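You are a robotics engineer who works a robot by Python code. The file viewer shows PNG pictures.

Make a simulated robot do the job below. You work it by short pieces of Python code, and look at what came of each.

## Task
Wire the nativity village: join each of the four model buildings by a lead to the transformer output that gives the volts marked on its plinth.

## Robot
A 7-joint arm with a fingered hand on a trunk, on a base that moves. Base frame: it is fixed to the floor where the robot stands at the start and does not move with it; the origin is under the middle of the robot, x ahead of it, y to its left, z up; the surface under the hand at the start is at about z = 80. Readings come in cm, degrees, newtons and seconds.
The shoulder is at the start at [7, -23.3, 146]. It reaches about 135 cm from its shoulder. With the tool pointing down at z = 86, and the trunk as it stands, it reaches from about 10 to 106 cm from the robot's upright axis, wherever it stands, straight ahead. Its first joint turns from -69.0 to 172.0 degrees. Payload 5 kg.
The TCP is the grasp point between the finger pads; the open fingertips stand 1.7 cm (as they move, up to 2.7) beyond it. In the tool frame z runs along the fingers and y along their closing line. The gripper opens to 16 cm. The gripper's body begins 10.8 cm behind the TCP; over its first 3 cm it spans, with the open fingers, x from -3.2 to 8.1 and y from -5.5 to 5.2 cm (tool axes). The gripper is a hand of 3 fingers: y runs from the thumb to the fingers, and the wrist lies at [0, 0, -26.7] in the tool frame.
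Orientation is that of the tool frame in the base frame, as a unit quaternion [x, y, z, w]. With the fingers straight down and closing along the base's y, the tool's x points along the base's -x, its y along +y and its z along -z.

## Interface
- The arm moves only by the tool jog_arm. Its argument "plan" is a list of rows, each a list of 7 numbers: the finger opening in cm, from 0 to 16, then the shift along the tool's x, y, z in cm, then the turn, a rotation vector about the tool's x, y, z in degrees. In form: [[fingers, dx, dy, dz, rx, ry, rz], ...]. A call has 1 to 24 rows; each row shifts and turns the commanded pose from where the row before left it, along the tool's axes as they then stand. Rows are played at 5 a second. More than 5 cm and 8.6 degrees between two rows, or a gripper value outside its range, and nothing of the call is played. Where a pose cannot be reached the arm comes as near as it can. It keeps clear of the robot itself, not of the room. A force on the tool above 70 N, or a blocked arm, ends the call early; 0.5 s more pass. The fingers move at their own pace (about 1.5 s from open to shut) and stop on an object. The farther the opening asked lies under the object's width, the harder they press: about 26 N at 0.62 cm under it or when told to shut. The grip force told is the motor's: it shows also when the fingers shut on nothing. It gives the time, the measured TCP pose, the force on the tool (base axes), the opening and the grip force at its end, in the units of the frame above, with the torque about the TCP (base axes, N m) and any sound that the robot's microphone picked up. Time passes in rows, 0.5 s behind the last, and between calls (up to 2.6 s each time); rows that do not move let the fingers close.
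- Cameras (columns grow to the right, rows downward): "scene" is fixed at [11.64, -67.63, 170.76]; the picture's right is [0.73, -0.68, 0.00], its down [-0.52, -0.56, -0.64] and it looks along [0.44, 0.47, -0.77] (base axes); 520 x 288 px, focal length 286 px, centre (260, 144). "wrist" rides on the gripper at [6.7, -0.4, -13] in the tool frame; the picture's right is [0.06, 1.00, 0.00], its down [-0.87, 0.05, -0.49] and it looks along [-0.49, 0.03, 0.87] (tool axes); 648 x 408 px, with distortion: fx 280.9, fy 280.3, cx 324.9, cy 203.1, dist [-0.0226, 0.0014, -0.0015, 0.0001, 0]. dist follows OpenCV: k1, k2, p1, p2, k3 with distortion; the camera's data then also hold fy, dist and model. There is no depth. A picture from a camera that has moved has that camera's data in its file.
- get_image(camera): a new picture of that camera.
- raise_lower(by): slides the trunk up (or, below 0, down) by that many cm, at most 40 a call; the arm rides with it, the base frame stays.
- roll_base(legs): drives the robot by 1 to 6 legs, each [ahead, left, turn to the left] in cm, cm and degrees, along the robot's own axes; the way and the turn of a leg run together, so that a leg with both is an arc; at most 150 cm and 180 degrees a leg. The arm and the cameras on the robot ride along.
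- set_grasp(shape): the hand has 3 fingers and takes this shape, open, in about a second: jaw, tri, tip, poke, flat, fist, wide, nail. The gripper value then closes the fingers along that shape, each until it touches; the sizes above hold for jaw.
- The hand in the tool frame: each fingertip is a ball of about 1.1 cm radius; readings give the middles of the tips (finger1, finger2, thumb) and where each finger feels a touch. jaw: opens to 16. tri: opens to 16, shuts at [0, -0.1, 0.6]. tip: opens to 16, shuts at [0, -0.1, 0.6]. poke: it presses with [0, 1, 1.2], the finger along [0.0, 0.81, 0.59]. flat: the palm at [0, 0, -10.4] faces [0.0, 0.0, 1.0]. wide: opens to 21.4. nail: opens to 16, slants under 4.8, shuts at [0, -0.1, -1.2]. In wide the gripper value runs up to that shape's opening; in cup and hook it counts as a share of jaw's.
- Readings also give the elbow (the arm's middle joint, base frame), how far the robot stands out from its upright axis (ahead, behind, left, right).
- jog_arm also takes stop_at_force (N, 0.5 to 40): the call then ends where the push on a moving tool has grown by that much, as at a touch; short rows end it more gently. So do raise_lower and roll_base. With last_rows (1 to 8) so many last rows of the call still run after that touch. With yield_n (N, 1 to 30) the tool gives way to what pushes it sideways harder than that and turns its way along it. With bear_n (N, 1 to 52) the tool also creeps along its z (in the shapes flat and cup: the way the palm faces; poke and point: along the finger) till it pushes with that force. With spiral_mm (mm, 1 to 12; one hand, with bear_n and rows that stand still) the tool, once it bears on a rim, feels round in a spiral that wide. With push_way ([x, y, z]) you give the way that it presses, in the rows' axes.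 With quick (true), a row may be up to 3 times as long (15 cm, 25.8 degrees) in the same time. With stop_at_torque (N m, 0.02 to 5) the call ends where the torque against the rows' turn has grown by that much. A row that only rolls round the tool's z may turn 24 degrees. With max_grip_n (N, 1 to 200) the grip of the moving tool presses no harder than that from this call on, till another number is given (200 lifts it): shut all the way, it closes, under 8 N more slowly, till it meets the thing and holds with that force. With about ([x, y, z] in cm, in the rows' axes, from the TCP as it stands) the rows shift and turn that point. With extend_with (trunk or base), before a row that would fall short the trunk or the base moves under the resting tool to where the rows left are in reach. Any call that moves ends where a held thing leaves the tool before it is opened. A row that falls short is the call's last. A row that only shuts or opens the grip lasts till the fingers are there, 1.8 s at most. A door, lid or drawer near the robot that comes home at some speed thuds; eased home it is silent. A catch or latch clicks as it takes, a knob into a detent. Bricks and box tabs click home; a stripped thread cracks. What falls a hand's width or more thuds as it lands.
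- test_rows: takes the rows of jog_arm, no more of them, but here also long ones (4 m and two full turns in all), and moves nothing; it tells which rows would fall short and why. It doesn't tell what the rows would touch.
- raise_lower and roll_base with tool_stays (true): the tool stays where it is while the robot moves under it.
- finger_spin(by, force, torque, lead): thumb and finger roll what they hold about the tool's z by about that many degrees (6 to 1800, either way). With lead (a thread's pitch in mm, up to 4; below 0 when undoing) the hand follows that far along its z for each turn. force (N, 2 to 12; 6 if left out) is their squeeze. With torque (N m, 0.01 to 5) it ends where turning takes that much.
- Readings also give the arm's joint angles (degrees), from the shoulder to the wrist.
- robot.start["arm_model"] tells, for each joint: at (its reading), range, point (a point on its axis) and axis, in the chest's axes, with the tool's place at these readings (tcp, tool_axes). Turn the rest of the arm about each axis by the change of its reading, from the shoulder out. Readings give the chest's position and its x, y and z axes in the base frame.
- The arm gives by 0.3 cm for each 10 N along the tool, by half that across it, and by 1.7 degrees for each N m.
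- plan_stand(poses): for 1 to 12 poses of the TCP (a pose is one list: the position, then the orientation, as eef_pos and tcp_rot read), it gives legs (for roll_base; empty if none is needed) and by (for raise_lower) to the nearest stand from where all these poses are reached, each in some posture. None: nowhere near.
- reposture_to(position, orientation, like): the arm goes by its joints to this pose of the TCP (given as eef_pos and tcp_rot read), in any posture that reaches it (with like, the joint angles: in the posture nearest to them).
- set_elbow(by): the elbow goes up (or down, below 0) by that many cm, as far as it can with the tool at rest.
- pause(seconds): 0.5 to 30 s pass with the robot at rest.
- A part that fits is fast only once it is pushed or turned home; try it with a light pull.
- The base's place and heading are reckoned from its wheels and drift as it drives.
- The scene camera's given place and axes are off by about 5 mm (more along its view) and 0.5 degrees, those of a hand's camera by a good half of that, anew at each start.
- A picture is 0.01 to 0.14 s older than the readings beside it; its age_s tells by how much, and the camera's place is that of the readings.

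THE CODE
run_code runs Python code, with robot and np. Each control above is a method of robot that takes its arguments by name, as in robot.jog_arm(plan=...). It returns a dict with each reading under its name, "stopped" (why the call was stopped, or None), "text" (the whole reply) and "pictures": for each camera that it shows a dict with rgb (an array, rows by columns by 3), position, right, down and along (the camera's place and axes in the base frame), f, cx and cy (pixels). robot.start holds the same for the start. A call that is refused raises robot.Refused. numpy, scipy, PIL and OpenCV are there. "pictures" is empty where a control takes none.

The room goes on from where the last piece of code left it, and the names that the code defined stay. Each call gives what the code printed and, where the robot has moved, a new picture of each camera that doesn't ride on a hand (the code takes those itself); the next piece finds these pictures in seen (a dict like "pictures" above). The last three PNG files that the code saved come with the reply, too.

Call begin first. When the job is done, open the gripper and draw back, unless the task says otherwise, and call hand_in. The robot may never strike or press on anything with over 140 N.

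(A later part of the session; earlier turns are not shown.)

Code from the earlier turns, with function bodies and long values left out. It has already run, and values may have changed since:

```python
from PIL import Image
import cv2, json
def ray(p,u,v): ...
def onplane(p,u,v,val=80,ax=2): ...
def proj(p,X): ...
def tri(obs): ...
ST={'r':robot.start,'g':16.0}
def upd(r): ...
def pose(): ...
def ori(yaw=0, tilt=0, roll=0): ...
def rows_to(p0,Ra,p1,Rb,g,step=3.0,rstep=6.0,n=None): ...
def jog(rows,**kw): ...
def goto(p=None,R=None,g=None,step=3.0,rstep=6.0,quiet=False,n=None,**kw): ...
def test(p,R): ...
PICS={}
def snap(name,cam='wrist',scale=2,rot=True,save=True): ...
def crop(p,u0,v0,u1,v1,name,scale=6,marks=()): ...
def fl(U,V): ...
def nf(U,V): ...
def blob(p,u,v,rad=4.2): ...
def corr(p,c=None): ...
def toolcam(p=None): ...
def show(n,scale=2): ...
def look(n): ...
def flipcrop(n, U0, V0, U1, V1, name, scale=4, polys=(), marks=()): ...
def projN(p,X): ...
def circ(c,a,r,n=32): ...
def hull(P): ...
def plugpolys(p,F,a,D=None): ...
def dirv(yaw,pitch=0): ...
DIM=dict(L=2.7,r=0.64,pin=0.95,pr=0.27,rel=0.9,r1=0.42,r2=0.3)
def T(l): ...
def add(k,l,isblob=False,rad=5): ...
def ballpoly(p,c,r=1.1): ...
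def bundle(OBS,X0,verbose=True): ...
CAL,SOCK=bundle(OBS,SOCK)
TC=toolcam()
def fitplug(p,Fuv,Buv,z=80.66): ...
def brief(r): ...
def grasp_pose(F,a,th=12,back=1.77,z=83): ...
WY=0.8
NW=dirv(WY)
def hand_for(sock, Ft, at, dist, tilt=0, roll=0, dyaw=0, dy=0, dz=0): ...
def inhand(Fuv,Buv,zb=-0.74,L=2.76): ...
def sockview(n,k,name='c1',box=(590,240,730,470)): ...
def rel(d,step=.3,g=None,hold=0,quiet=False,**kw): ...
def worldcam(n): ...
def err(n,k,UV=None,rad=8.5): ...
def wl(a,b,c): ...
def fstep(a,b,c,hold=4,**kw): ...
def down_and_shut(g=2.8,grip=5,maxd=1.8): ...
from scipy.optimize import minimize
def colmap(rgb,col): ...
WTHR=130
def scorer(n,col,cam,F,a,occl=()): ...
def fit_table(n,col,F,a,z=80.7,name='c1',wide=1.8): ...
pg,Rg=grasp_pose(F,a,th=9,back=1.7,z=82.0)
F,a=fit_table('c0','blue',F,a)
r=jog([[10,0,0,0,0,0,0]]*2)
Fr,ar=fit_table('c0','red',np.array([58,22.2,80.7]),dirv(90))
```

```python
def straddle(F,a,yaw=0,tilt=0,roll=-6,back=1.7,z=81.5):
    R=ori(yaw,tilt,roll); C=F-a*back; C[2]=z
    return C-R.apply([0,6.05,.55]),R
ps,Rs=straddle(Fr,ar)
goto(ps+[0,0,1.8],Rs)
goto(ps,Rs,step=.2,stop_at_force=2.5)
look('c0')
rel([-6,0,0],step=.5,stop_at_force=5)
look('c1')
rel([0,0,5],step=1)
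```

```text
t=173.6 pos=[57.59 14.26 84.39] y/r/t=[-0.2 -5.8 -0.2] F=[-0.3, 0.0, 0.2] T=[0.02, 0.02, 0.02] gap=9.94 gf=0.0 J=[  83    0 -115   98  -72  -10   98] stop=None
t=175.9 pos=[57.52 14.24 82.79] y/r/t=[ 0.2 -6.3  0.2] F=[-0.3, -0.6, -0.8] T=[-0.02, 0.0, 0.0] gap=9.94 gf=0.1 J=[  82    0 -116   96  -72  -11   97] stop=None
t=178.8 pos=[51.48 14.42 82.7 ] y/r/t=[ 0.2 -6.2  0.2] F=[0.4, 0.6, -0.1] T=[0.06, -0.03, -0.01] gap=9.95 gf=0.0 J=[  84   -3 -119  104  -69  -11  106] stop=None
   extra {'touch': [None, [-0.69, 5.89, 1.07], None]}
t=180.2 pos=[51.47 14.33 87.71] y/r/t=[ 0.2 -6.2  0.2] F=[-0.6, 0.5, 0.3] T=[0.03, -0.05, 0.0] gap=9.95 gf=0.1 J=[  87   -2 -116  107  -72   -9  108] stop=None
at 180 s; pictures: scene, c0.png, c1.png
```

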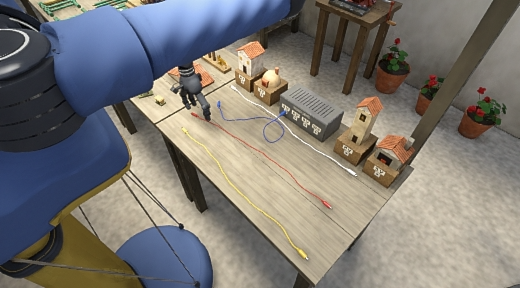

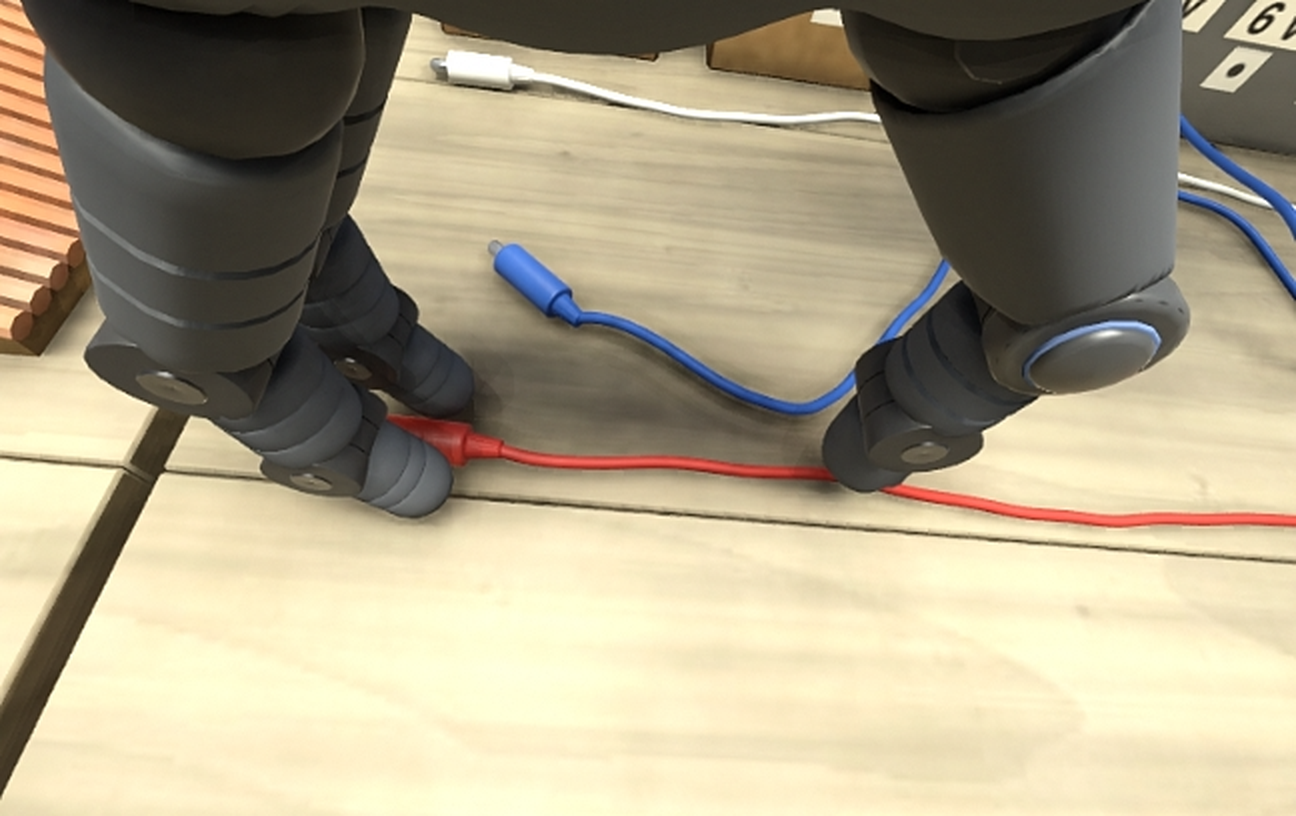

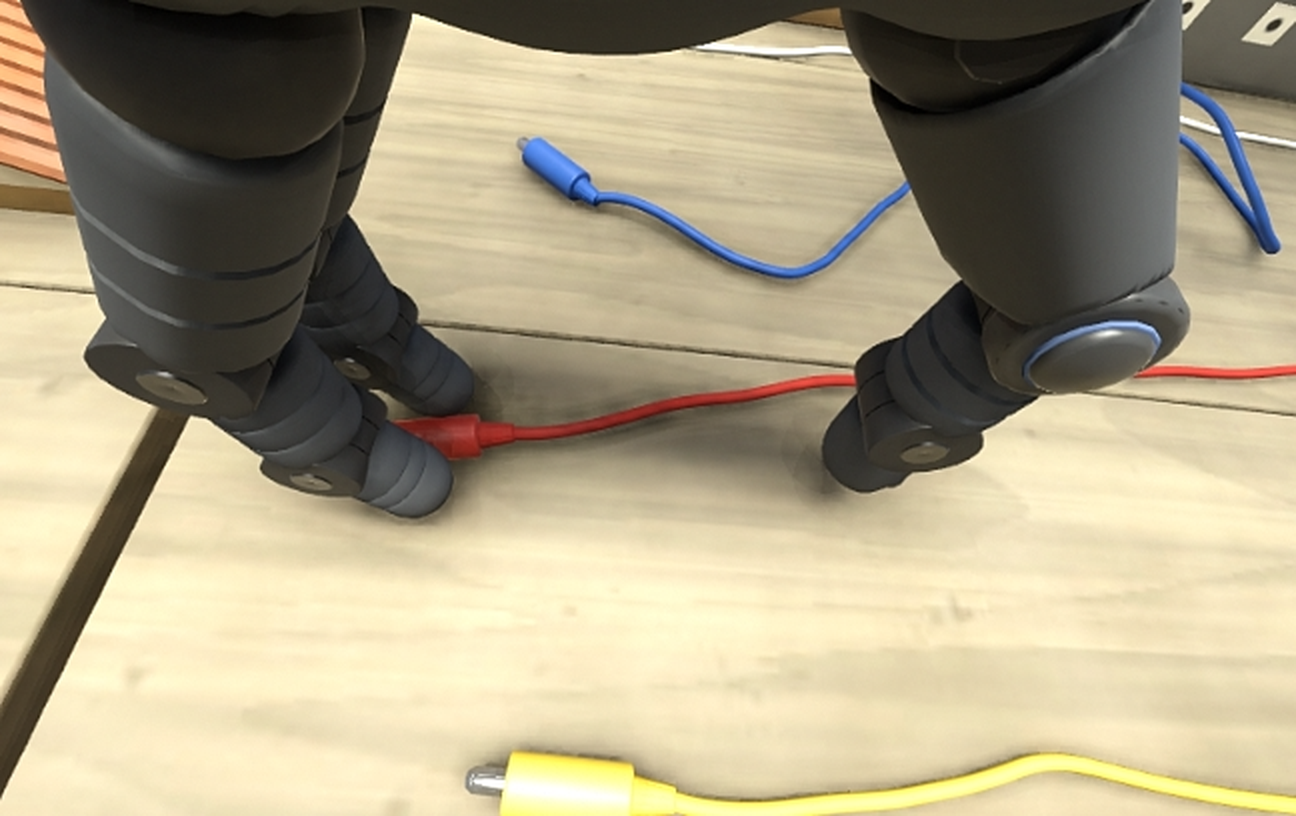

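```python
def approach(col,F,a,th=9,back=1.7,z0=85):
    pg,Rg=grasp_pose(F,a,th,back,z=z0); goto(pg,Rg,g=2.8,quiet=True)
    r=jog([[2.8,0,0,0,0,0,0]]*2); snap('c0',save=False)
    F,a=fit_table('c0',col,F,a,name=None)
    pg,Rg=grasp_pose(F,a,th,back,z=82.0); goto(pg,Rg,quiet=True,step=1.5)
    r=jog([[2.8,0,0,0,0,0,0]]*2); look('c0')
    F,a=fit_table('c0',col,F,a,wide=.8)
    d=grasp_pose(F,a,th,back)[0]-pose()[0]; print('left to go',d[:2]); brief(r)
    return F,a,d
def finger_occl(tips):
    out=[]
    for c,r,sg in zip(tips,(1.03,1.03,1.23),(1,1,-1)):
        c=np.array(c); out.append(hull(np.vstack([ballpoly(TC,c,r),ballpoly(TC,c+[0,2*sg,-.4],r)])))
    return out
def fit_hand(n,col,F,a,zb=-0.72,name='c1',extra=()):
    sc=scorer(n,col,TC,F,a,finger_occl(ST['r']['fingertips']))
    B=F-a*DIM['L']; y0=np.degrees(np.arctan2(-a[1],-a[0])); p0=np.degrees(np.arcsin(a[2]))
    def un(x):
        aa=dirv(180+y0+x[2]*20,p0+x[3]*20); return np.array([B[0]+x[0],B[1]+x[1],zb])+aa*DIM['L'],aa
    x=np.zeros(4)
    for sz in (.2,.08):
        s=minimize(lambda x:-sc(*un(x)),x,method='Nelder-Mead',options=dict(initial_simplex=x+np.vstack([np.zeros(4),np.eye(4)*sz]),xatol=.004,fatol=.05)); x=s.x
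    F,a=un(x); print('hand fit F',F,'theta',round(y0+x[2]*20,1),'nose down',round(p0+x[3]*20,1),'score',round(-s.fun))
    if name: flipcrop(n,590,260,730,470,name,5,polys=plugpolys(TC,F,a)+list(extra))
    return F,a
F0=np.array([-2.66,-.44,-.76]); A0=dirv(189)
def pick(d,col):
    rel([d[0],d[1],-1.0],step=.6,quiet=True)
    down_and_shut(2.8,5,maxd=2.1)
    r=jog([[0,0,0,-.5,0,0,0]]*2+[[0,0,0,0,0,0,0]]*2)
    r=jog([[0,0,0,0,0,0,0]]*6,max_grip_n=12); brief(r)
    look('c0')
    return fit_hand('c0',col,F0,A0,zb=-.76)
F,a,d=approach('blue',np.array([64.8,19.4,80.7]),dirv(50.3))
```

```text
table fit [64.92 19.51 80.7 ] yaw 50.2 score 824
table fit [64.99 19.42 80.7 ] yaw 50.4 score 1096
left to go [-0.01 -0.06]
t=184.6 pos=[63.53 17.53 81.99] y/r/t=[59.2 -0.1  0.4] F=[0.21, -0.21, 0.22] T=[-0.01, -0.03, 0.01] gap=2.74 gf=0.0 J=[  89   -3 -124   92  -56   -3   35] stop=None
at 185 s; pictures: scene, c0.png, c1.png
```

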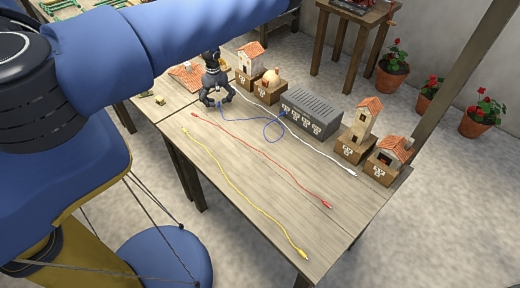

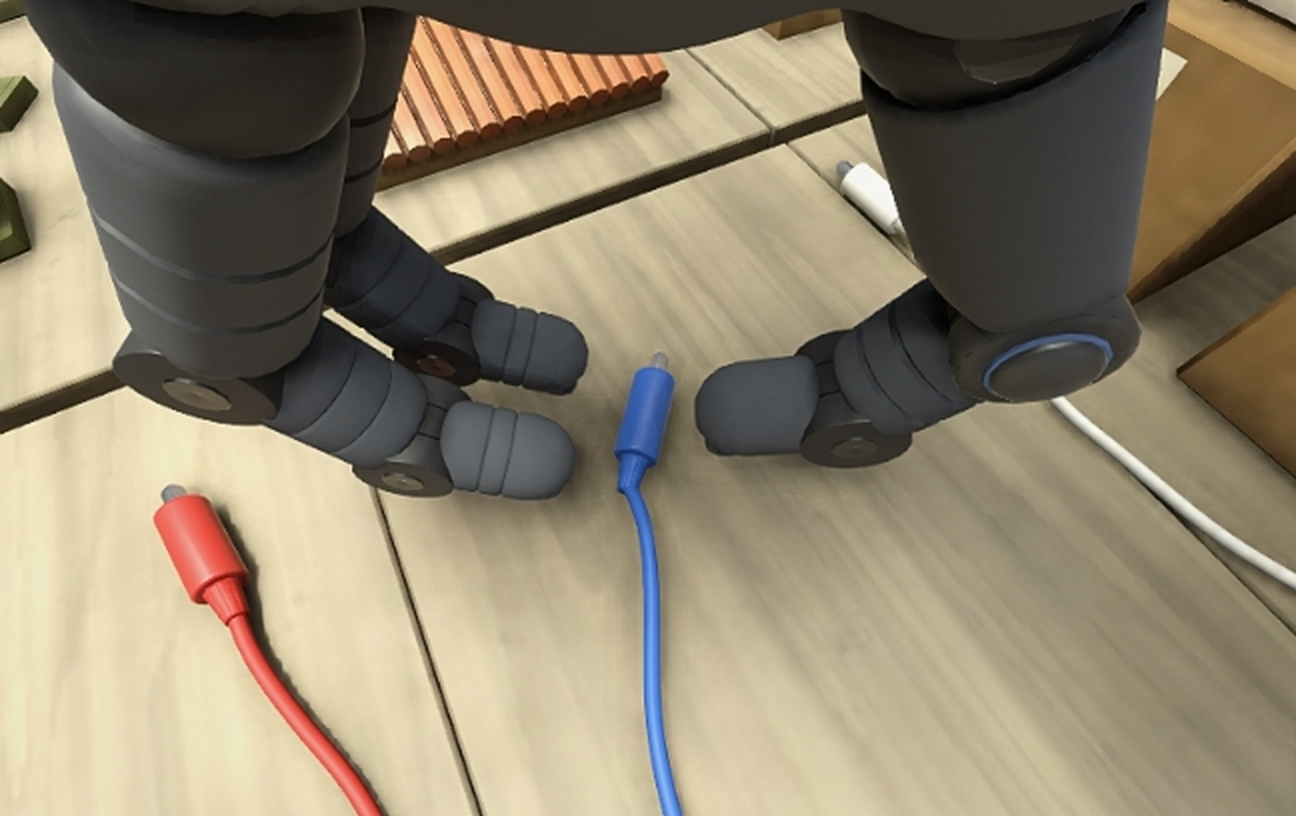

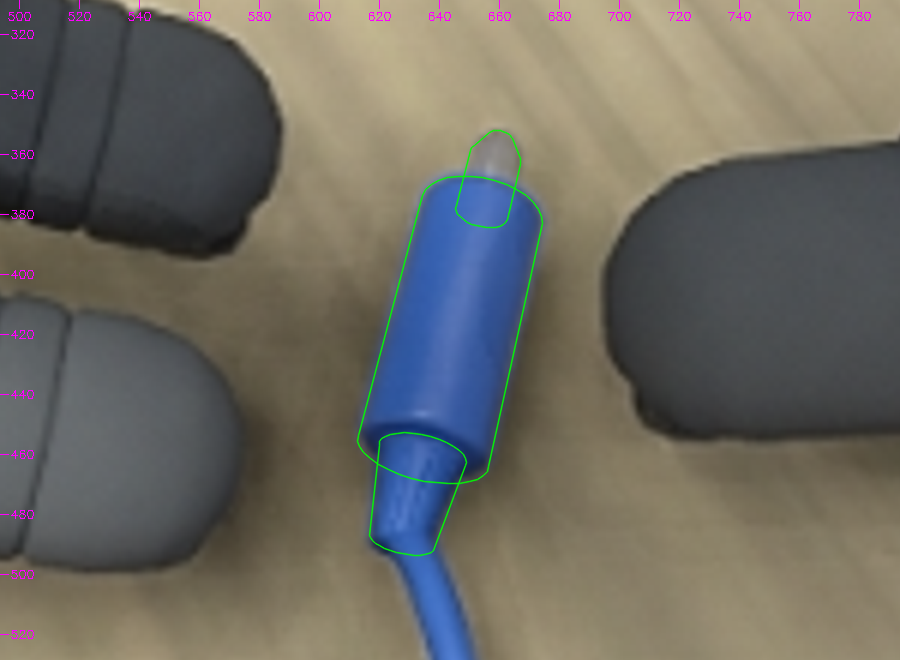

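```python
def pick(d,col,xt=-2.62):
    rel([d[0],d[1],-1.1],step=.6,quiet=True)
    for it in range(3):
        r=jog([[2.8,0,0,.15,0,0,0]]*14,stop_at_force=2.5); brief(r)
        snap('c0',save=False)
        F,a=fit_hand('c0',col,np.array([-2.62,-.22,-.76]),dirv(189),zb=-.76,name=None)
        B=F-a*DIM['L']; Bx=xt+DIM['L']*.988
        dx=B[0]-Bx; dy=(F[1]+B[1])/2+.08
        print('offset',round(dx,2),round(dy,2),'z',r['eef_pos'][2])
        if abs(dx)<.09 and abs(dy)<.3: break
        if abs(dx)>.8 or abs(dy)>.8: raise Exception('odd')
        jog([[2.8,0,0,-.35,0,0,0],[2.8,float(dx),float(dy),0,0,0,0],[2.8,0,0,0,0,0,0]])
    assert r['eef_pos'][2]<80.15
    r=jog([[2.8,0,0,0,0,0,0]]*3,bear_n=3); brief(r)
    r=jog([[0,0,0,0,0,0,0]]*8,bear_n=3,max_grip_n=5); brief(r)
    r=jog([[0,0,0,-.5,0,0,0]]*2+[[0,0,0,0,0,0,0]]*2)
    r=jog([[0,0,0,0,0,0,0]]*6,max_grip_n=12); brief(r)
    look('c0')
    return fit_hand('c0',col,F0,A0,zb=-.76)
for n in ['b6','b9','b11']:
    fit_hand(n,'blue',F0,A0,zb=-.76,name=None)
Ft,at=pick(d,'blue')
```

```text
hand fit F [-2.61 -0.16 -0.76] theta 8.6 nose down -0.1 score 1361
hand fit F [-2.76 -0.43 -0.52] theta 9.2 nose down 4.9 score 975
hand fit F [-2.86 -0.33  0.  ] theta 6.8 nose down 16.0 score 773
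t=187.5 pos=[63.31 17.48 79.84] y/r/t=[59.2 -0.1  0.4] F=[-0.4, 0.9, 1.4] T=[-0.01, 0.02, 0.03] gap=2.75 gf=0.1 J=[  87   -3 -125   90  -55   -3   34] stop=stopped in row 9: the force on the tool changed by as much as was asked; the commanded pose now lies on the row's line, as far along as the tool got
   extra {'touch': [None, [-1.04, 1.85, -0.11], None]}
hand fit F [-2.42 -0.31 -0.76] theta 9.0 nose down 0.1 score 1353
offset 0.2 -0.01 z 79.84
t=189.8 pos=[63.47 17.33 79.84] y/r/t=[59.2 -0.1  0.4] F=[0.0, -0.4, 0.5] T=[0.03, -0.01, -0.02] gap=2.87 gf=0.0 J=[  87   -3 -125   91  -55   -4   34] stop=stopped in row 4: the force on the tool changed by as much as was asked; the commanded pose now lies on the row's line, as far along as the tool got
hand fit F [-2.6  -0.24 -0.76] theta 9.0 nose down -0.0 score 1337
offset 0.02 0.06 z 79.84
t=190.8 pos=[63.44 17.36 79.84] y/r/t=[59.2 -0.1  0.4] F=[-0.3, -0.53, 3.0] T=[0.0, -0.01, 0.01] gap=2.81 gf=0.0 J=[  87   -3 -125   91  -55   -4   34] stop=None
   extra {'touch': [[1.84, 1.82, -0.05], [-1.21, 1.81, -0.09], [-0.01, -2.64, -0.12]]}
t=192.7 pos=[63.27 17.24 79.91] y/r/t=[59.2 -0.1  0.4] F=[0.01, 0.36, 3.21] T=[-0.02, -0.01, 0.0] gap=0.53 gf=4.6 J=[  87   -3 -125   91  -55   -4   34] stop=None
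   extra {'touch': [[1.22, 0.73, -0.75], [-1.3, 0.47, -0.77], [-0.2, -0.68, -1.08]]}
t=194.8 pos=[63.22 17.24 80.6 ] y/r/t=[59.2 -0.1  0.4] F=[-0.12, 0.04, -0.15] T=[0.0, 0.0, -0.02] gap=0.36 gf=8.8 J=[  88   -2 -124   91  -56   -3   34] stop=None
   extra {'touch': [[0.93, 0.48, -0.85], [-1.29, 0.3, -0.88], [-0.29, -0.7, -1.0]]}
hand fit F [-2.62 -0.68 -0.57] theta 14.8 nose down 4.0 score 948
at 195 s; pictures: scene, c0.png, c1.png
```

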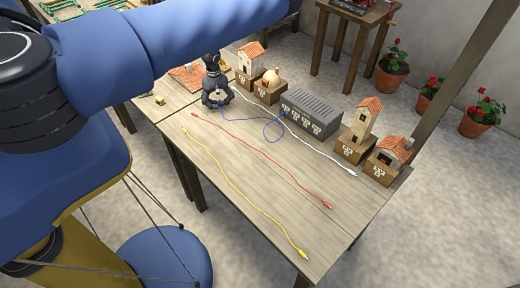

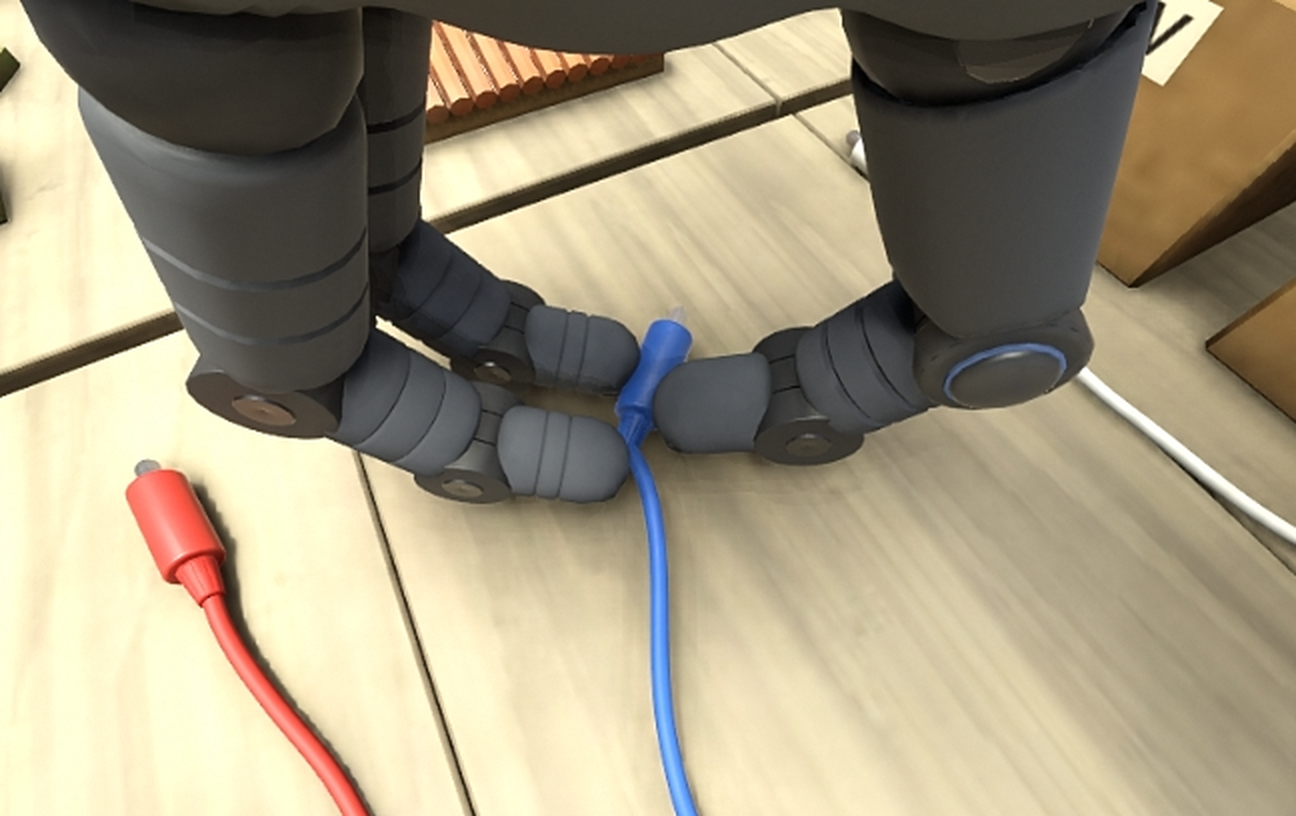

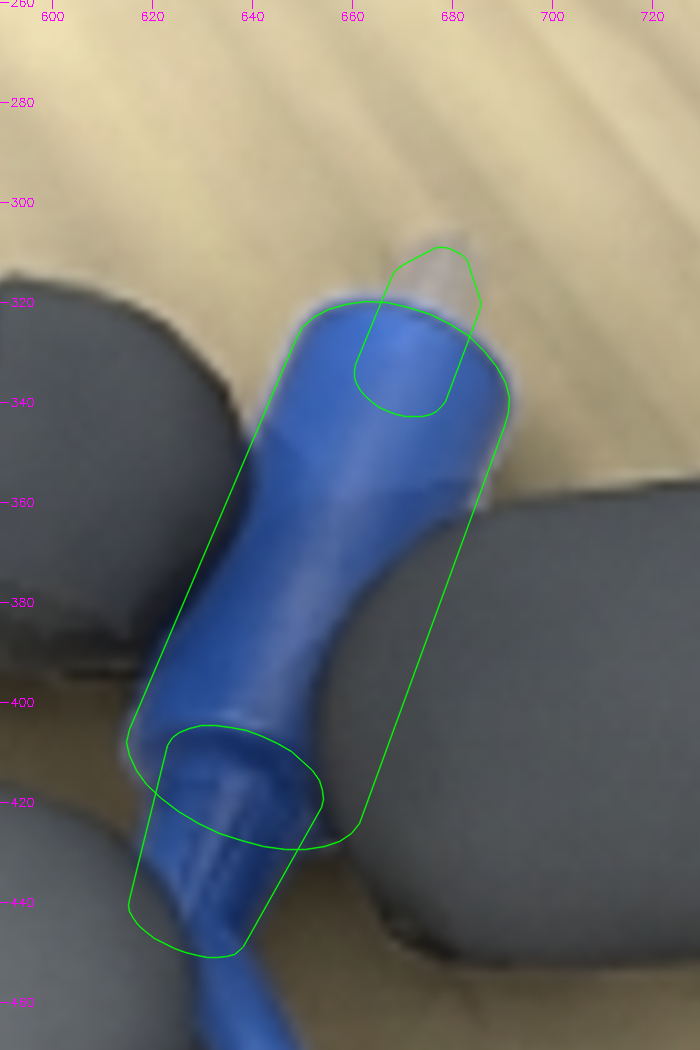

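```python
p0,Rc=pose()
goto(p0+[0,0,4],Rc,g=0,step=.8,quiet=True)
p1,R1=hand_for(SOCK['O'],Ft,at,4,tilt=0)
goto(p1+[0,0,.5],R1,step=1.2,rstep=4)
r=jog([[0,0,0,0,0,0,0]]*6,max_grip_n=18); brief(r)
look('c0')
Ft,at=fit_hand('c0','blue',Ft,at,zb=-.72)
```

```text
t=199.1 pos=[72.71  6.74 83.57] y/r/t=[16.1 -1.2  3.8] F=[-0.1, 0.0, -0.9] T=[-0.04, -0.03, 0.02] gap=0.36 gf=8.9 J=[  88    9 -120   91  -60   -7   66] stop=None
   extra {'touch': [[0.95, 0.56, -0.87], [-1.34, 0.33, -0.94], [-0.3, -0.8, -1.03]]}
t=200.5 pos=[72.71  6.73 83.59] y/r/t=[16.1 -1.2  3.8] F=[-0.32, -0.11, -0.16] T=[-0.02, -0.01, -0.01] gap=0.32 gf=12.3 J=[  88    9 -120   91  -60   -7   66] stop=None
   extra {'touch': [[0.9, 0.54, -0.9], [-1.28, 0.26, -1.05], [-0.31, -0.67, -0.94]]}
hand fit F [-2.64 -0.72 -0.62] theta 15.7 nose down 2.1 score 960
at 201 s; pictures: scene, c0.png, c1.png
```

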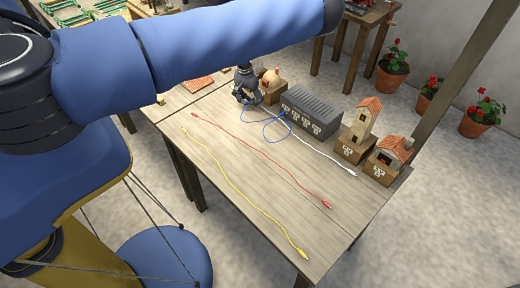

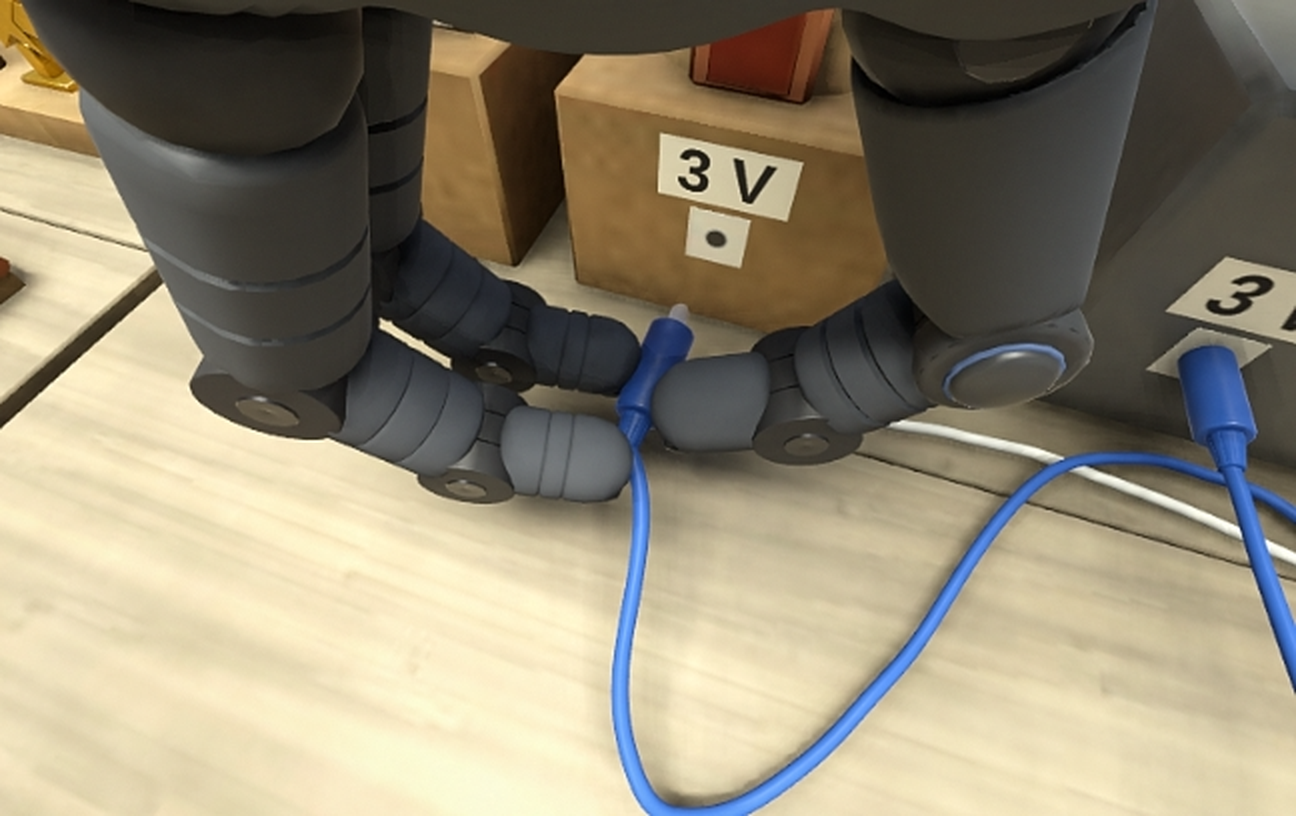

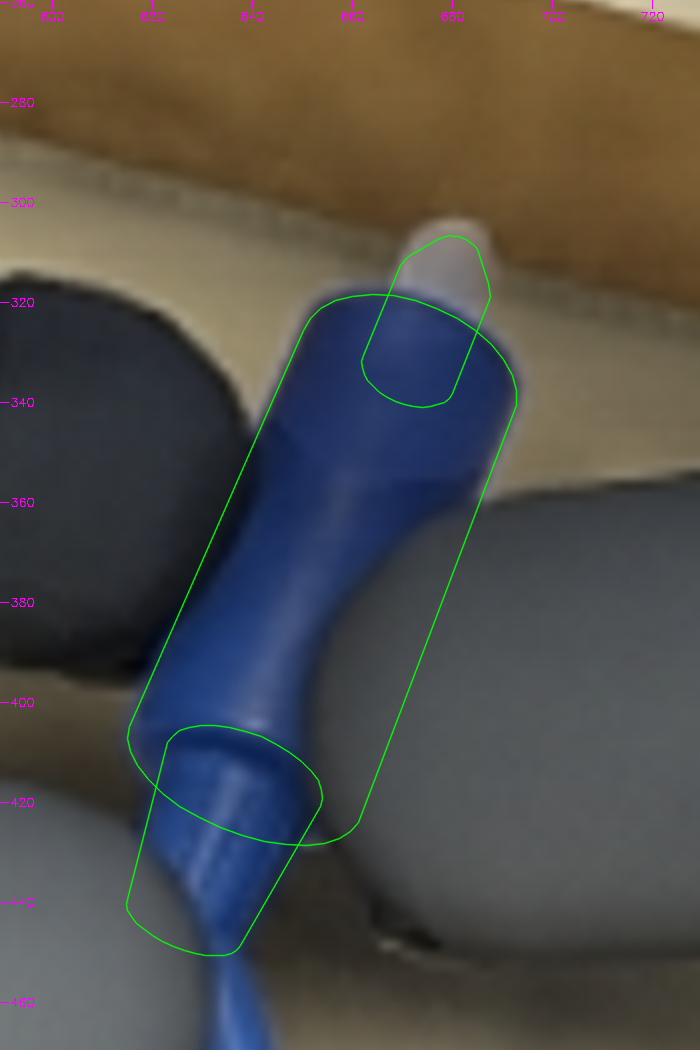

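```python
Ft,at=inhand((671.5,331),(639.5,416),-0.76)
def lineup(k,roll=0,tilt=0,dyaw=0):
    p1,R1=hand_for(SOCK[k],Ft,at,1.2,tilt=tilt,roll=roll,dyaw=dyaw)
    goto(p1-NW*1.2,R1,step=.8,rstep=4,quiet=True)
    goto(p1,R1,step=.4,stop_at_force=3); rel([0,0,0],hold=1,quiet=True)
    snap('c0',save=False); e=err('c0',k)
    # blend picture and pose for the height, which the picture alone gives poorly
    t,R=pose(); ez=SOCK[k][2]-(t+R.apply(Ft+at*DIM['pin']))[2]; print('ez by pose',round(ez,2))
    rel(wl(e[0]-.6,e[1],(e[2]+ez)/2+.05),step=.2,hold=2,stop_at_force=3)
    look('c0'); e=err('c0',k)
    t,R=pose(); ez=SOCK[k][2]-(t+R.apply(Ft+at*DIM['pin']))[2]; print('ez by pose',round(ez,2))
    sockview('c0',k); return e,ez
e,ez=lineup('O',roll=-10)
```

```text
inhand F [-2.58 -0.73 -0.85] theta 15.1 nose down -1.8
t=203.1 pos=[75.71  6.72 83.  ] y/r/t=[15.8 -9.1 -4.4] F=[-0.7, 0.8, 0.1] T=[0.0, 0.03, -0.01] gap=0.26 gf=12.2 J=[  88    1 -122   77  -68    4   62] stop=None
   extra {'touch': [[0.85, 0.5, -0.86], [-1.34, 0.31, -1.06], [-0.31, -0.61, -1.03]]}
hole px 688.8 278.2 hole [80.45  6.89 83.74] tip->hole (in,left,up) [ 1.12  0.07 -0.16] axis [1.0, 0.009, -0.001]
ez by pose -0.1
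t=204.9 pos=[76.38  6.81 82.98] y/r/t=[15.8 -9.1 -4.4] F=[0.17, -0.32, -0.4] T=[0.0, -0.02, 0.01] gap=0.26 gf=12.2 J=[  87    1 -122   76  -68    4   62] stop=None
   extra {'touch': [[0.89, 0.51, -0.86], [-1.27, 0.25, -0.96], [-0.31, -0.6, -1.02]]}
hole px 693.0 292.3 hole [80.45  6.76 83.92] tip->hole (in,left,up) [ 0.41 -0.19  0.18] axis [1.0, 0.009, -0.001]
ez by pose 0.07
at 205 s; pictures: scene, c0.png, c1.png
```

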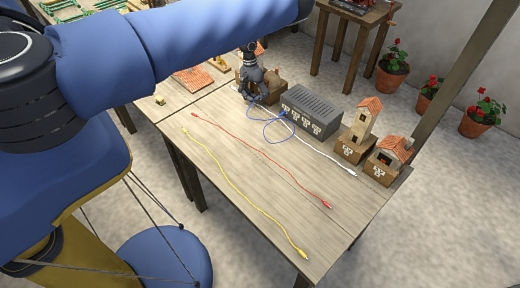

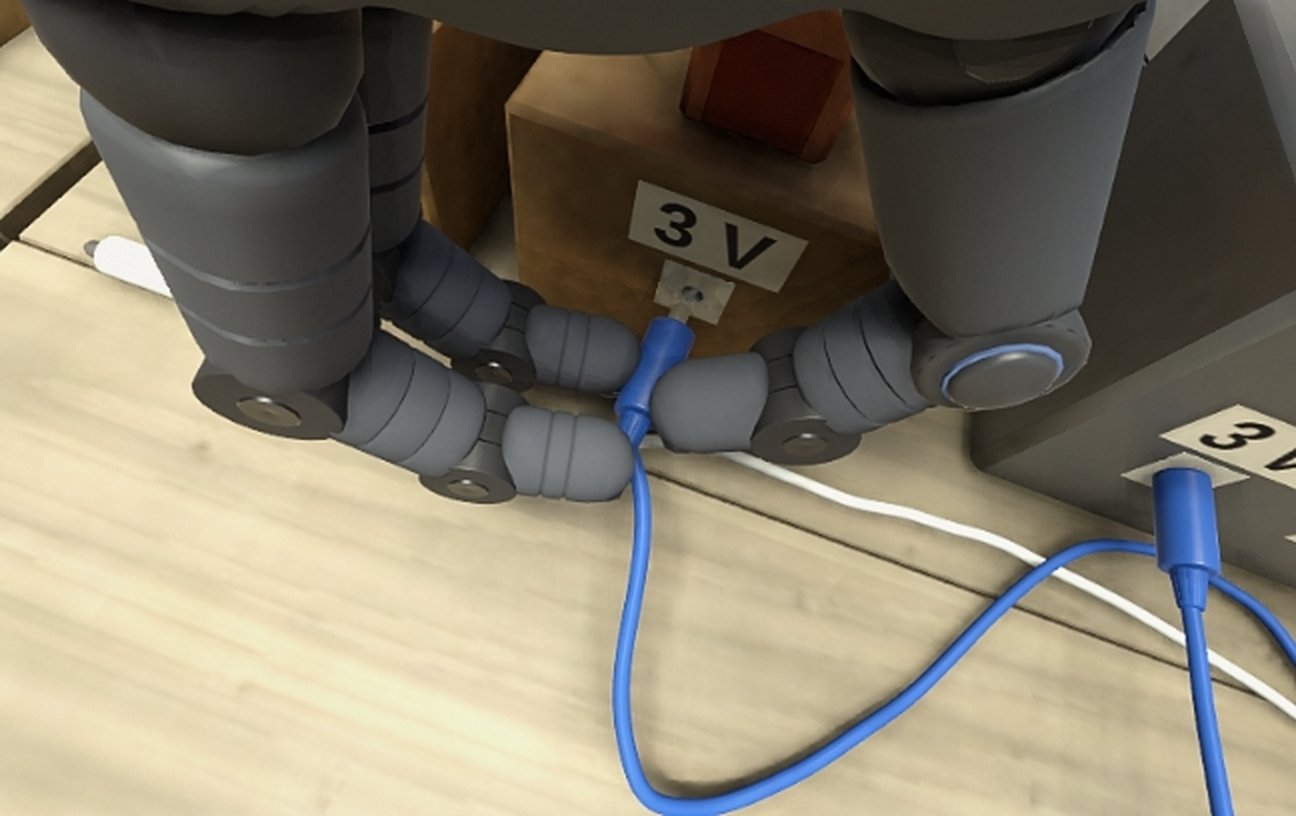

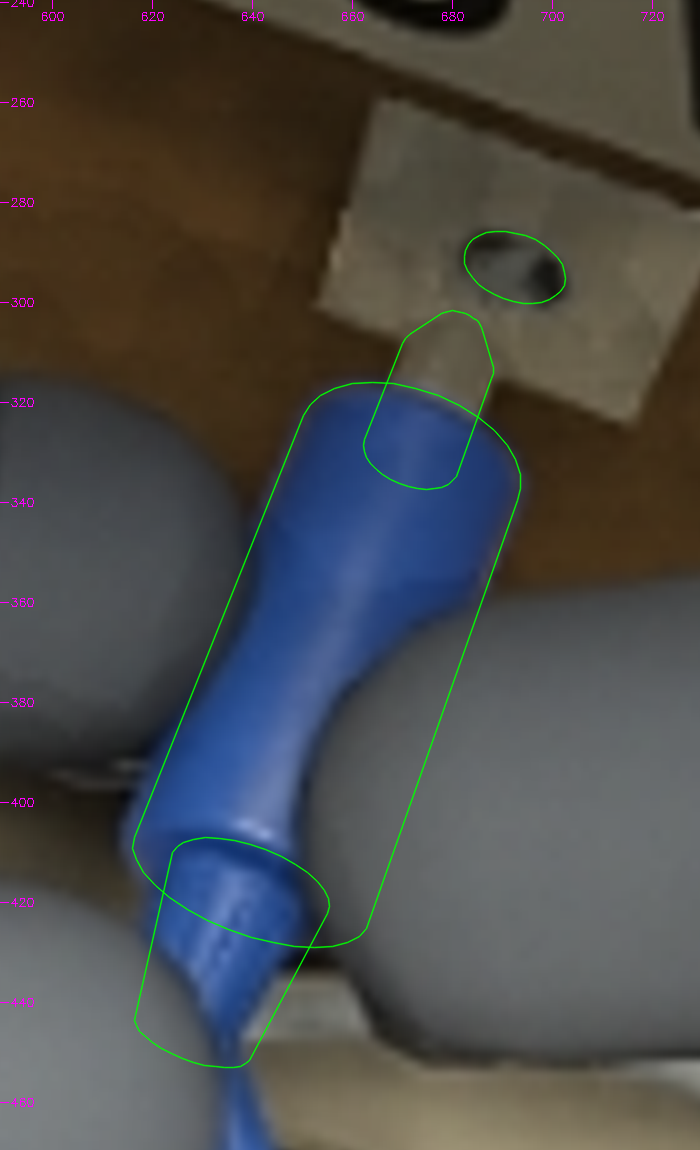

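```python
rel(wl(.25,-.16,.1),hold=2)
look('c0'); a1=sockview('c0','O',None)
def heard(r): return [l for l in r['text'].split('\n') if l.startswith('heard')]
def push(nmax=8,fmax=17,step=.1,until_snap=True):
    Fm=np.zeros(3); snap_=False
    for i in range(nmax):
        fy=Fm@dirv(WY+90); fz=Fm[2]
        b=float(np.clip(fy*.035,-.07,.07)) if abs(fy)>.5 else 0.
        c=float(np.clip(fz*.04,-.07,.07)) if abs(fz)>.5 else 0.
        a_=step if max(abs(fy),abs(fz))<2.5 else step*.3
        r=fstep(round(a_,3),round(b,3),round(c,3)); Fm=np.array(r.get('mean force',r['contact_force']))
        if heard(r): snap_=True
        if snap_ and until_snap: break
        if -Fm@NW>fmax or r['stopped']: break
    return r,snap_
r,sn=push(5,fmax=5)
look('c0'); a2=sockview('c0','O',None)
Image.fromarray(np.hstack([a1,a2])).save('c1.png')
```

```text
t=205.8 pos=[76.52  6.54 83.15] y/r/t=[15.8 -9.1 -4.4] F=[-0.14, -0.2, -0.21] T=[-0.03, -0.01, -0.01] gap=0.26 gf=12.2 J=[  88    1 -122   76  -68    4   61] stop=None
   extra {'touch': [[0.89, 0.59, -0.84], [-1.38, 0.3, -1.02], [-0.25, -0.62, -1.03]]}
step (0.1, 0.0, 0.0) pos=[76.52  6.54 83.15] F=[0.15, 0.25, 0.26] T=[-0.02, 0.04, 0.01] gap=0.26 gf=12.6  
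step (0.1, 0.0, 0.0) pos=[76.63  6.53 83.11] F=[-0.89, 0.43, 0.65] T=[-0.02, -0.02, 0.03] gap=0.26 gf=12.6  
step (0.1, 0.0, 0.026) pos=[76.82  6.58 83.18] F=[-2.68, 0.17, -0.27] T=[0.03, 0.01, 0.0] gap=0.19 gf=18.1  
step (0.1, 0.0, 0.0) pos=[76.86  6.53 83.09] F=[-3.47, 0.35, 0.27] T=[-0.01, -0.01, -0.03] gap=0.19 gf=17.8  
step (0.1, 0.0, 0.0) pos=[76.98  6.66 83.06] F=[-4.89, -0.47, 0.08] T=[0.0, -0.05, -0.01] gap=0.18 gf=18.3
at 212 s; pictures: scene, c0.png, c1.png
```

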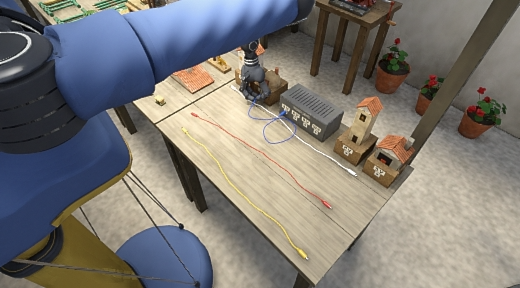

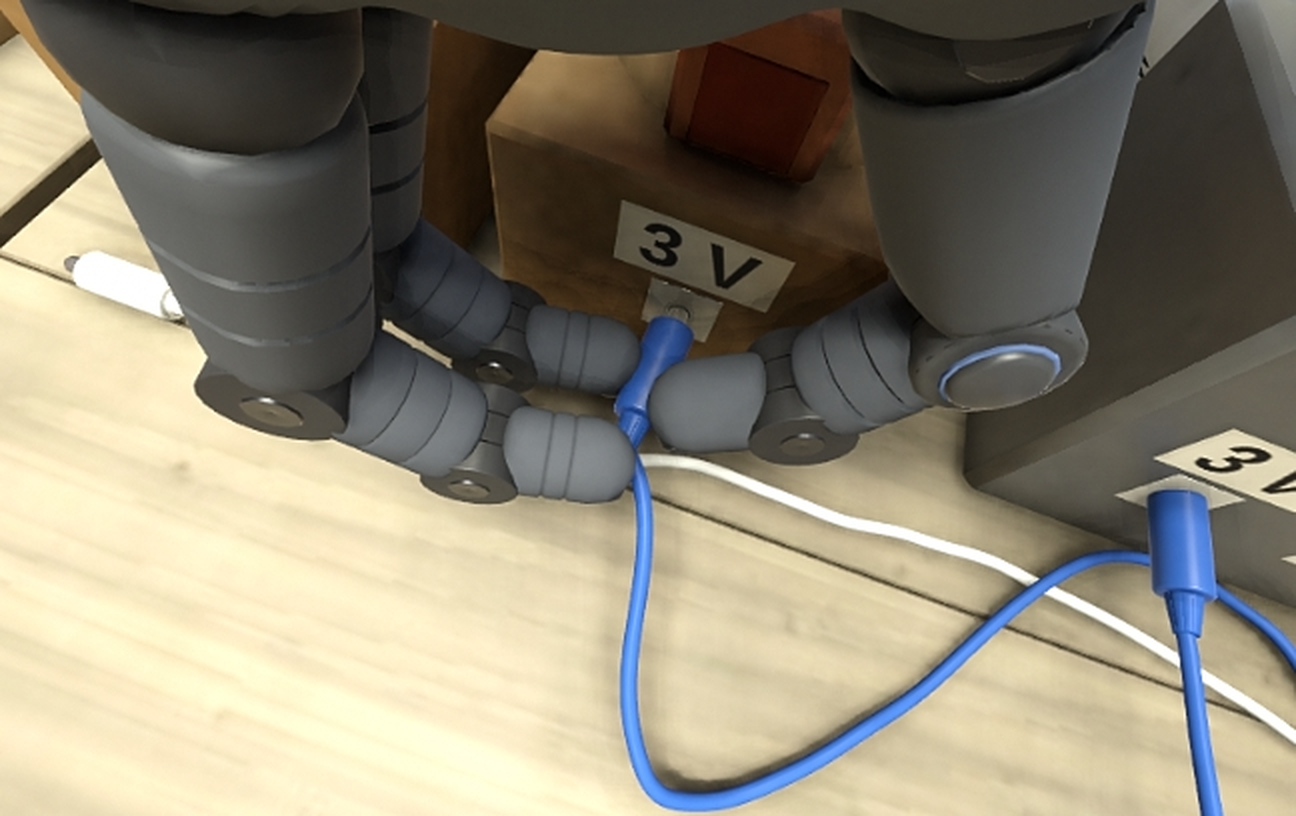

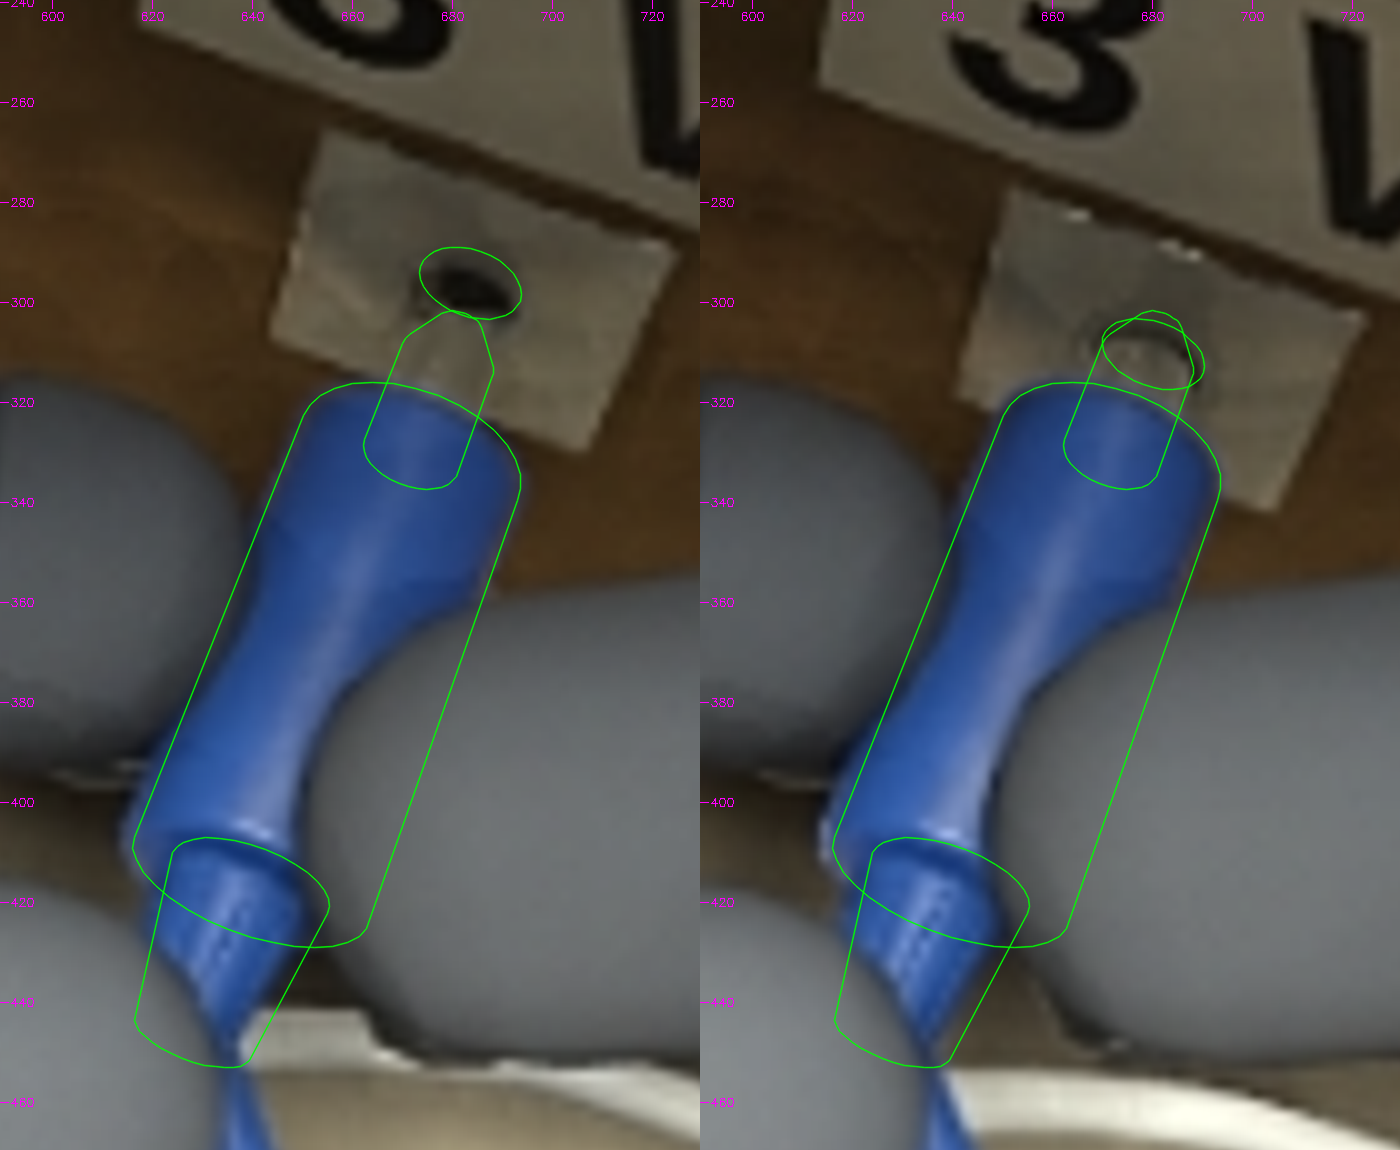

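```python
r,sn=push(14,fmax=17)
print(sn)
look('c0'); sockview('c0','O');
```

```text
step (0.1, 0.0, 0.0) pos=[77.03  6.61 83.09] F=[-6.26, 0.56, -0.2] T=[-0.01, -0.05, 0.02] gap=0.18 gf=18.0  
step (0.1, 0.023, 0.0) pos=[77.01  6.67 83.21] F=[-8.51, -0.55, -0.74] T=[-0.02, -0.05, 0.01] gap=0.18 gf=17.8  
step (0.1, 0.0, -0.03) pos=[77.03  6.66 83.21] F=[-9.3, 0.02, -0.48] T=[0.0, -0.07, 0.03] gap=0.18 gf=18.2  
step (0.1, 0.0, 0.0) pos=[77.23  6.61 83.1 ] F=[-13.04, -0.42, 0.72] T=[0.01, -0.11, 0.01] gap=0.18 gf=18.0  
step (0.1, 0.0, 0.029) pos=[77.25  6.61 83.11] F=[-14.19, -0.78, 0.56] T=[0.03, -0.13, 0.01] gap=0.18 gf=18.0  
step (0.1, -0.02, 0.022) pos=[77.26  6.61 83.12] F=[-14.57, -0.61, 0.36] T=[0.01, -0.11, 0.02] gap=0.18 gf=17.5  
step (0.1, 0.0, 0.0) pos=[77.4   6.52 83.03] F=[-14.9, -0.67, 0.89] T=[0.03, -0.12, 0.01] gap=0.18 gf=18.0  
step (0.1, 0.0, 0.036) pos=[77.58  6.52 83.18] F=[-13.29, 0.52, 0.43] T=[0.02, -0.12, 0.0] gap=0.18 gf=18.7  ['heard: snap']
True
at 221 s; pictures: scene, c0.png, c1.png
```

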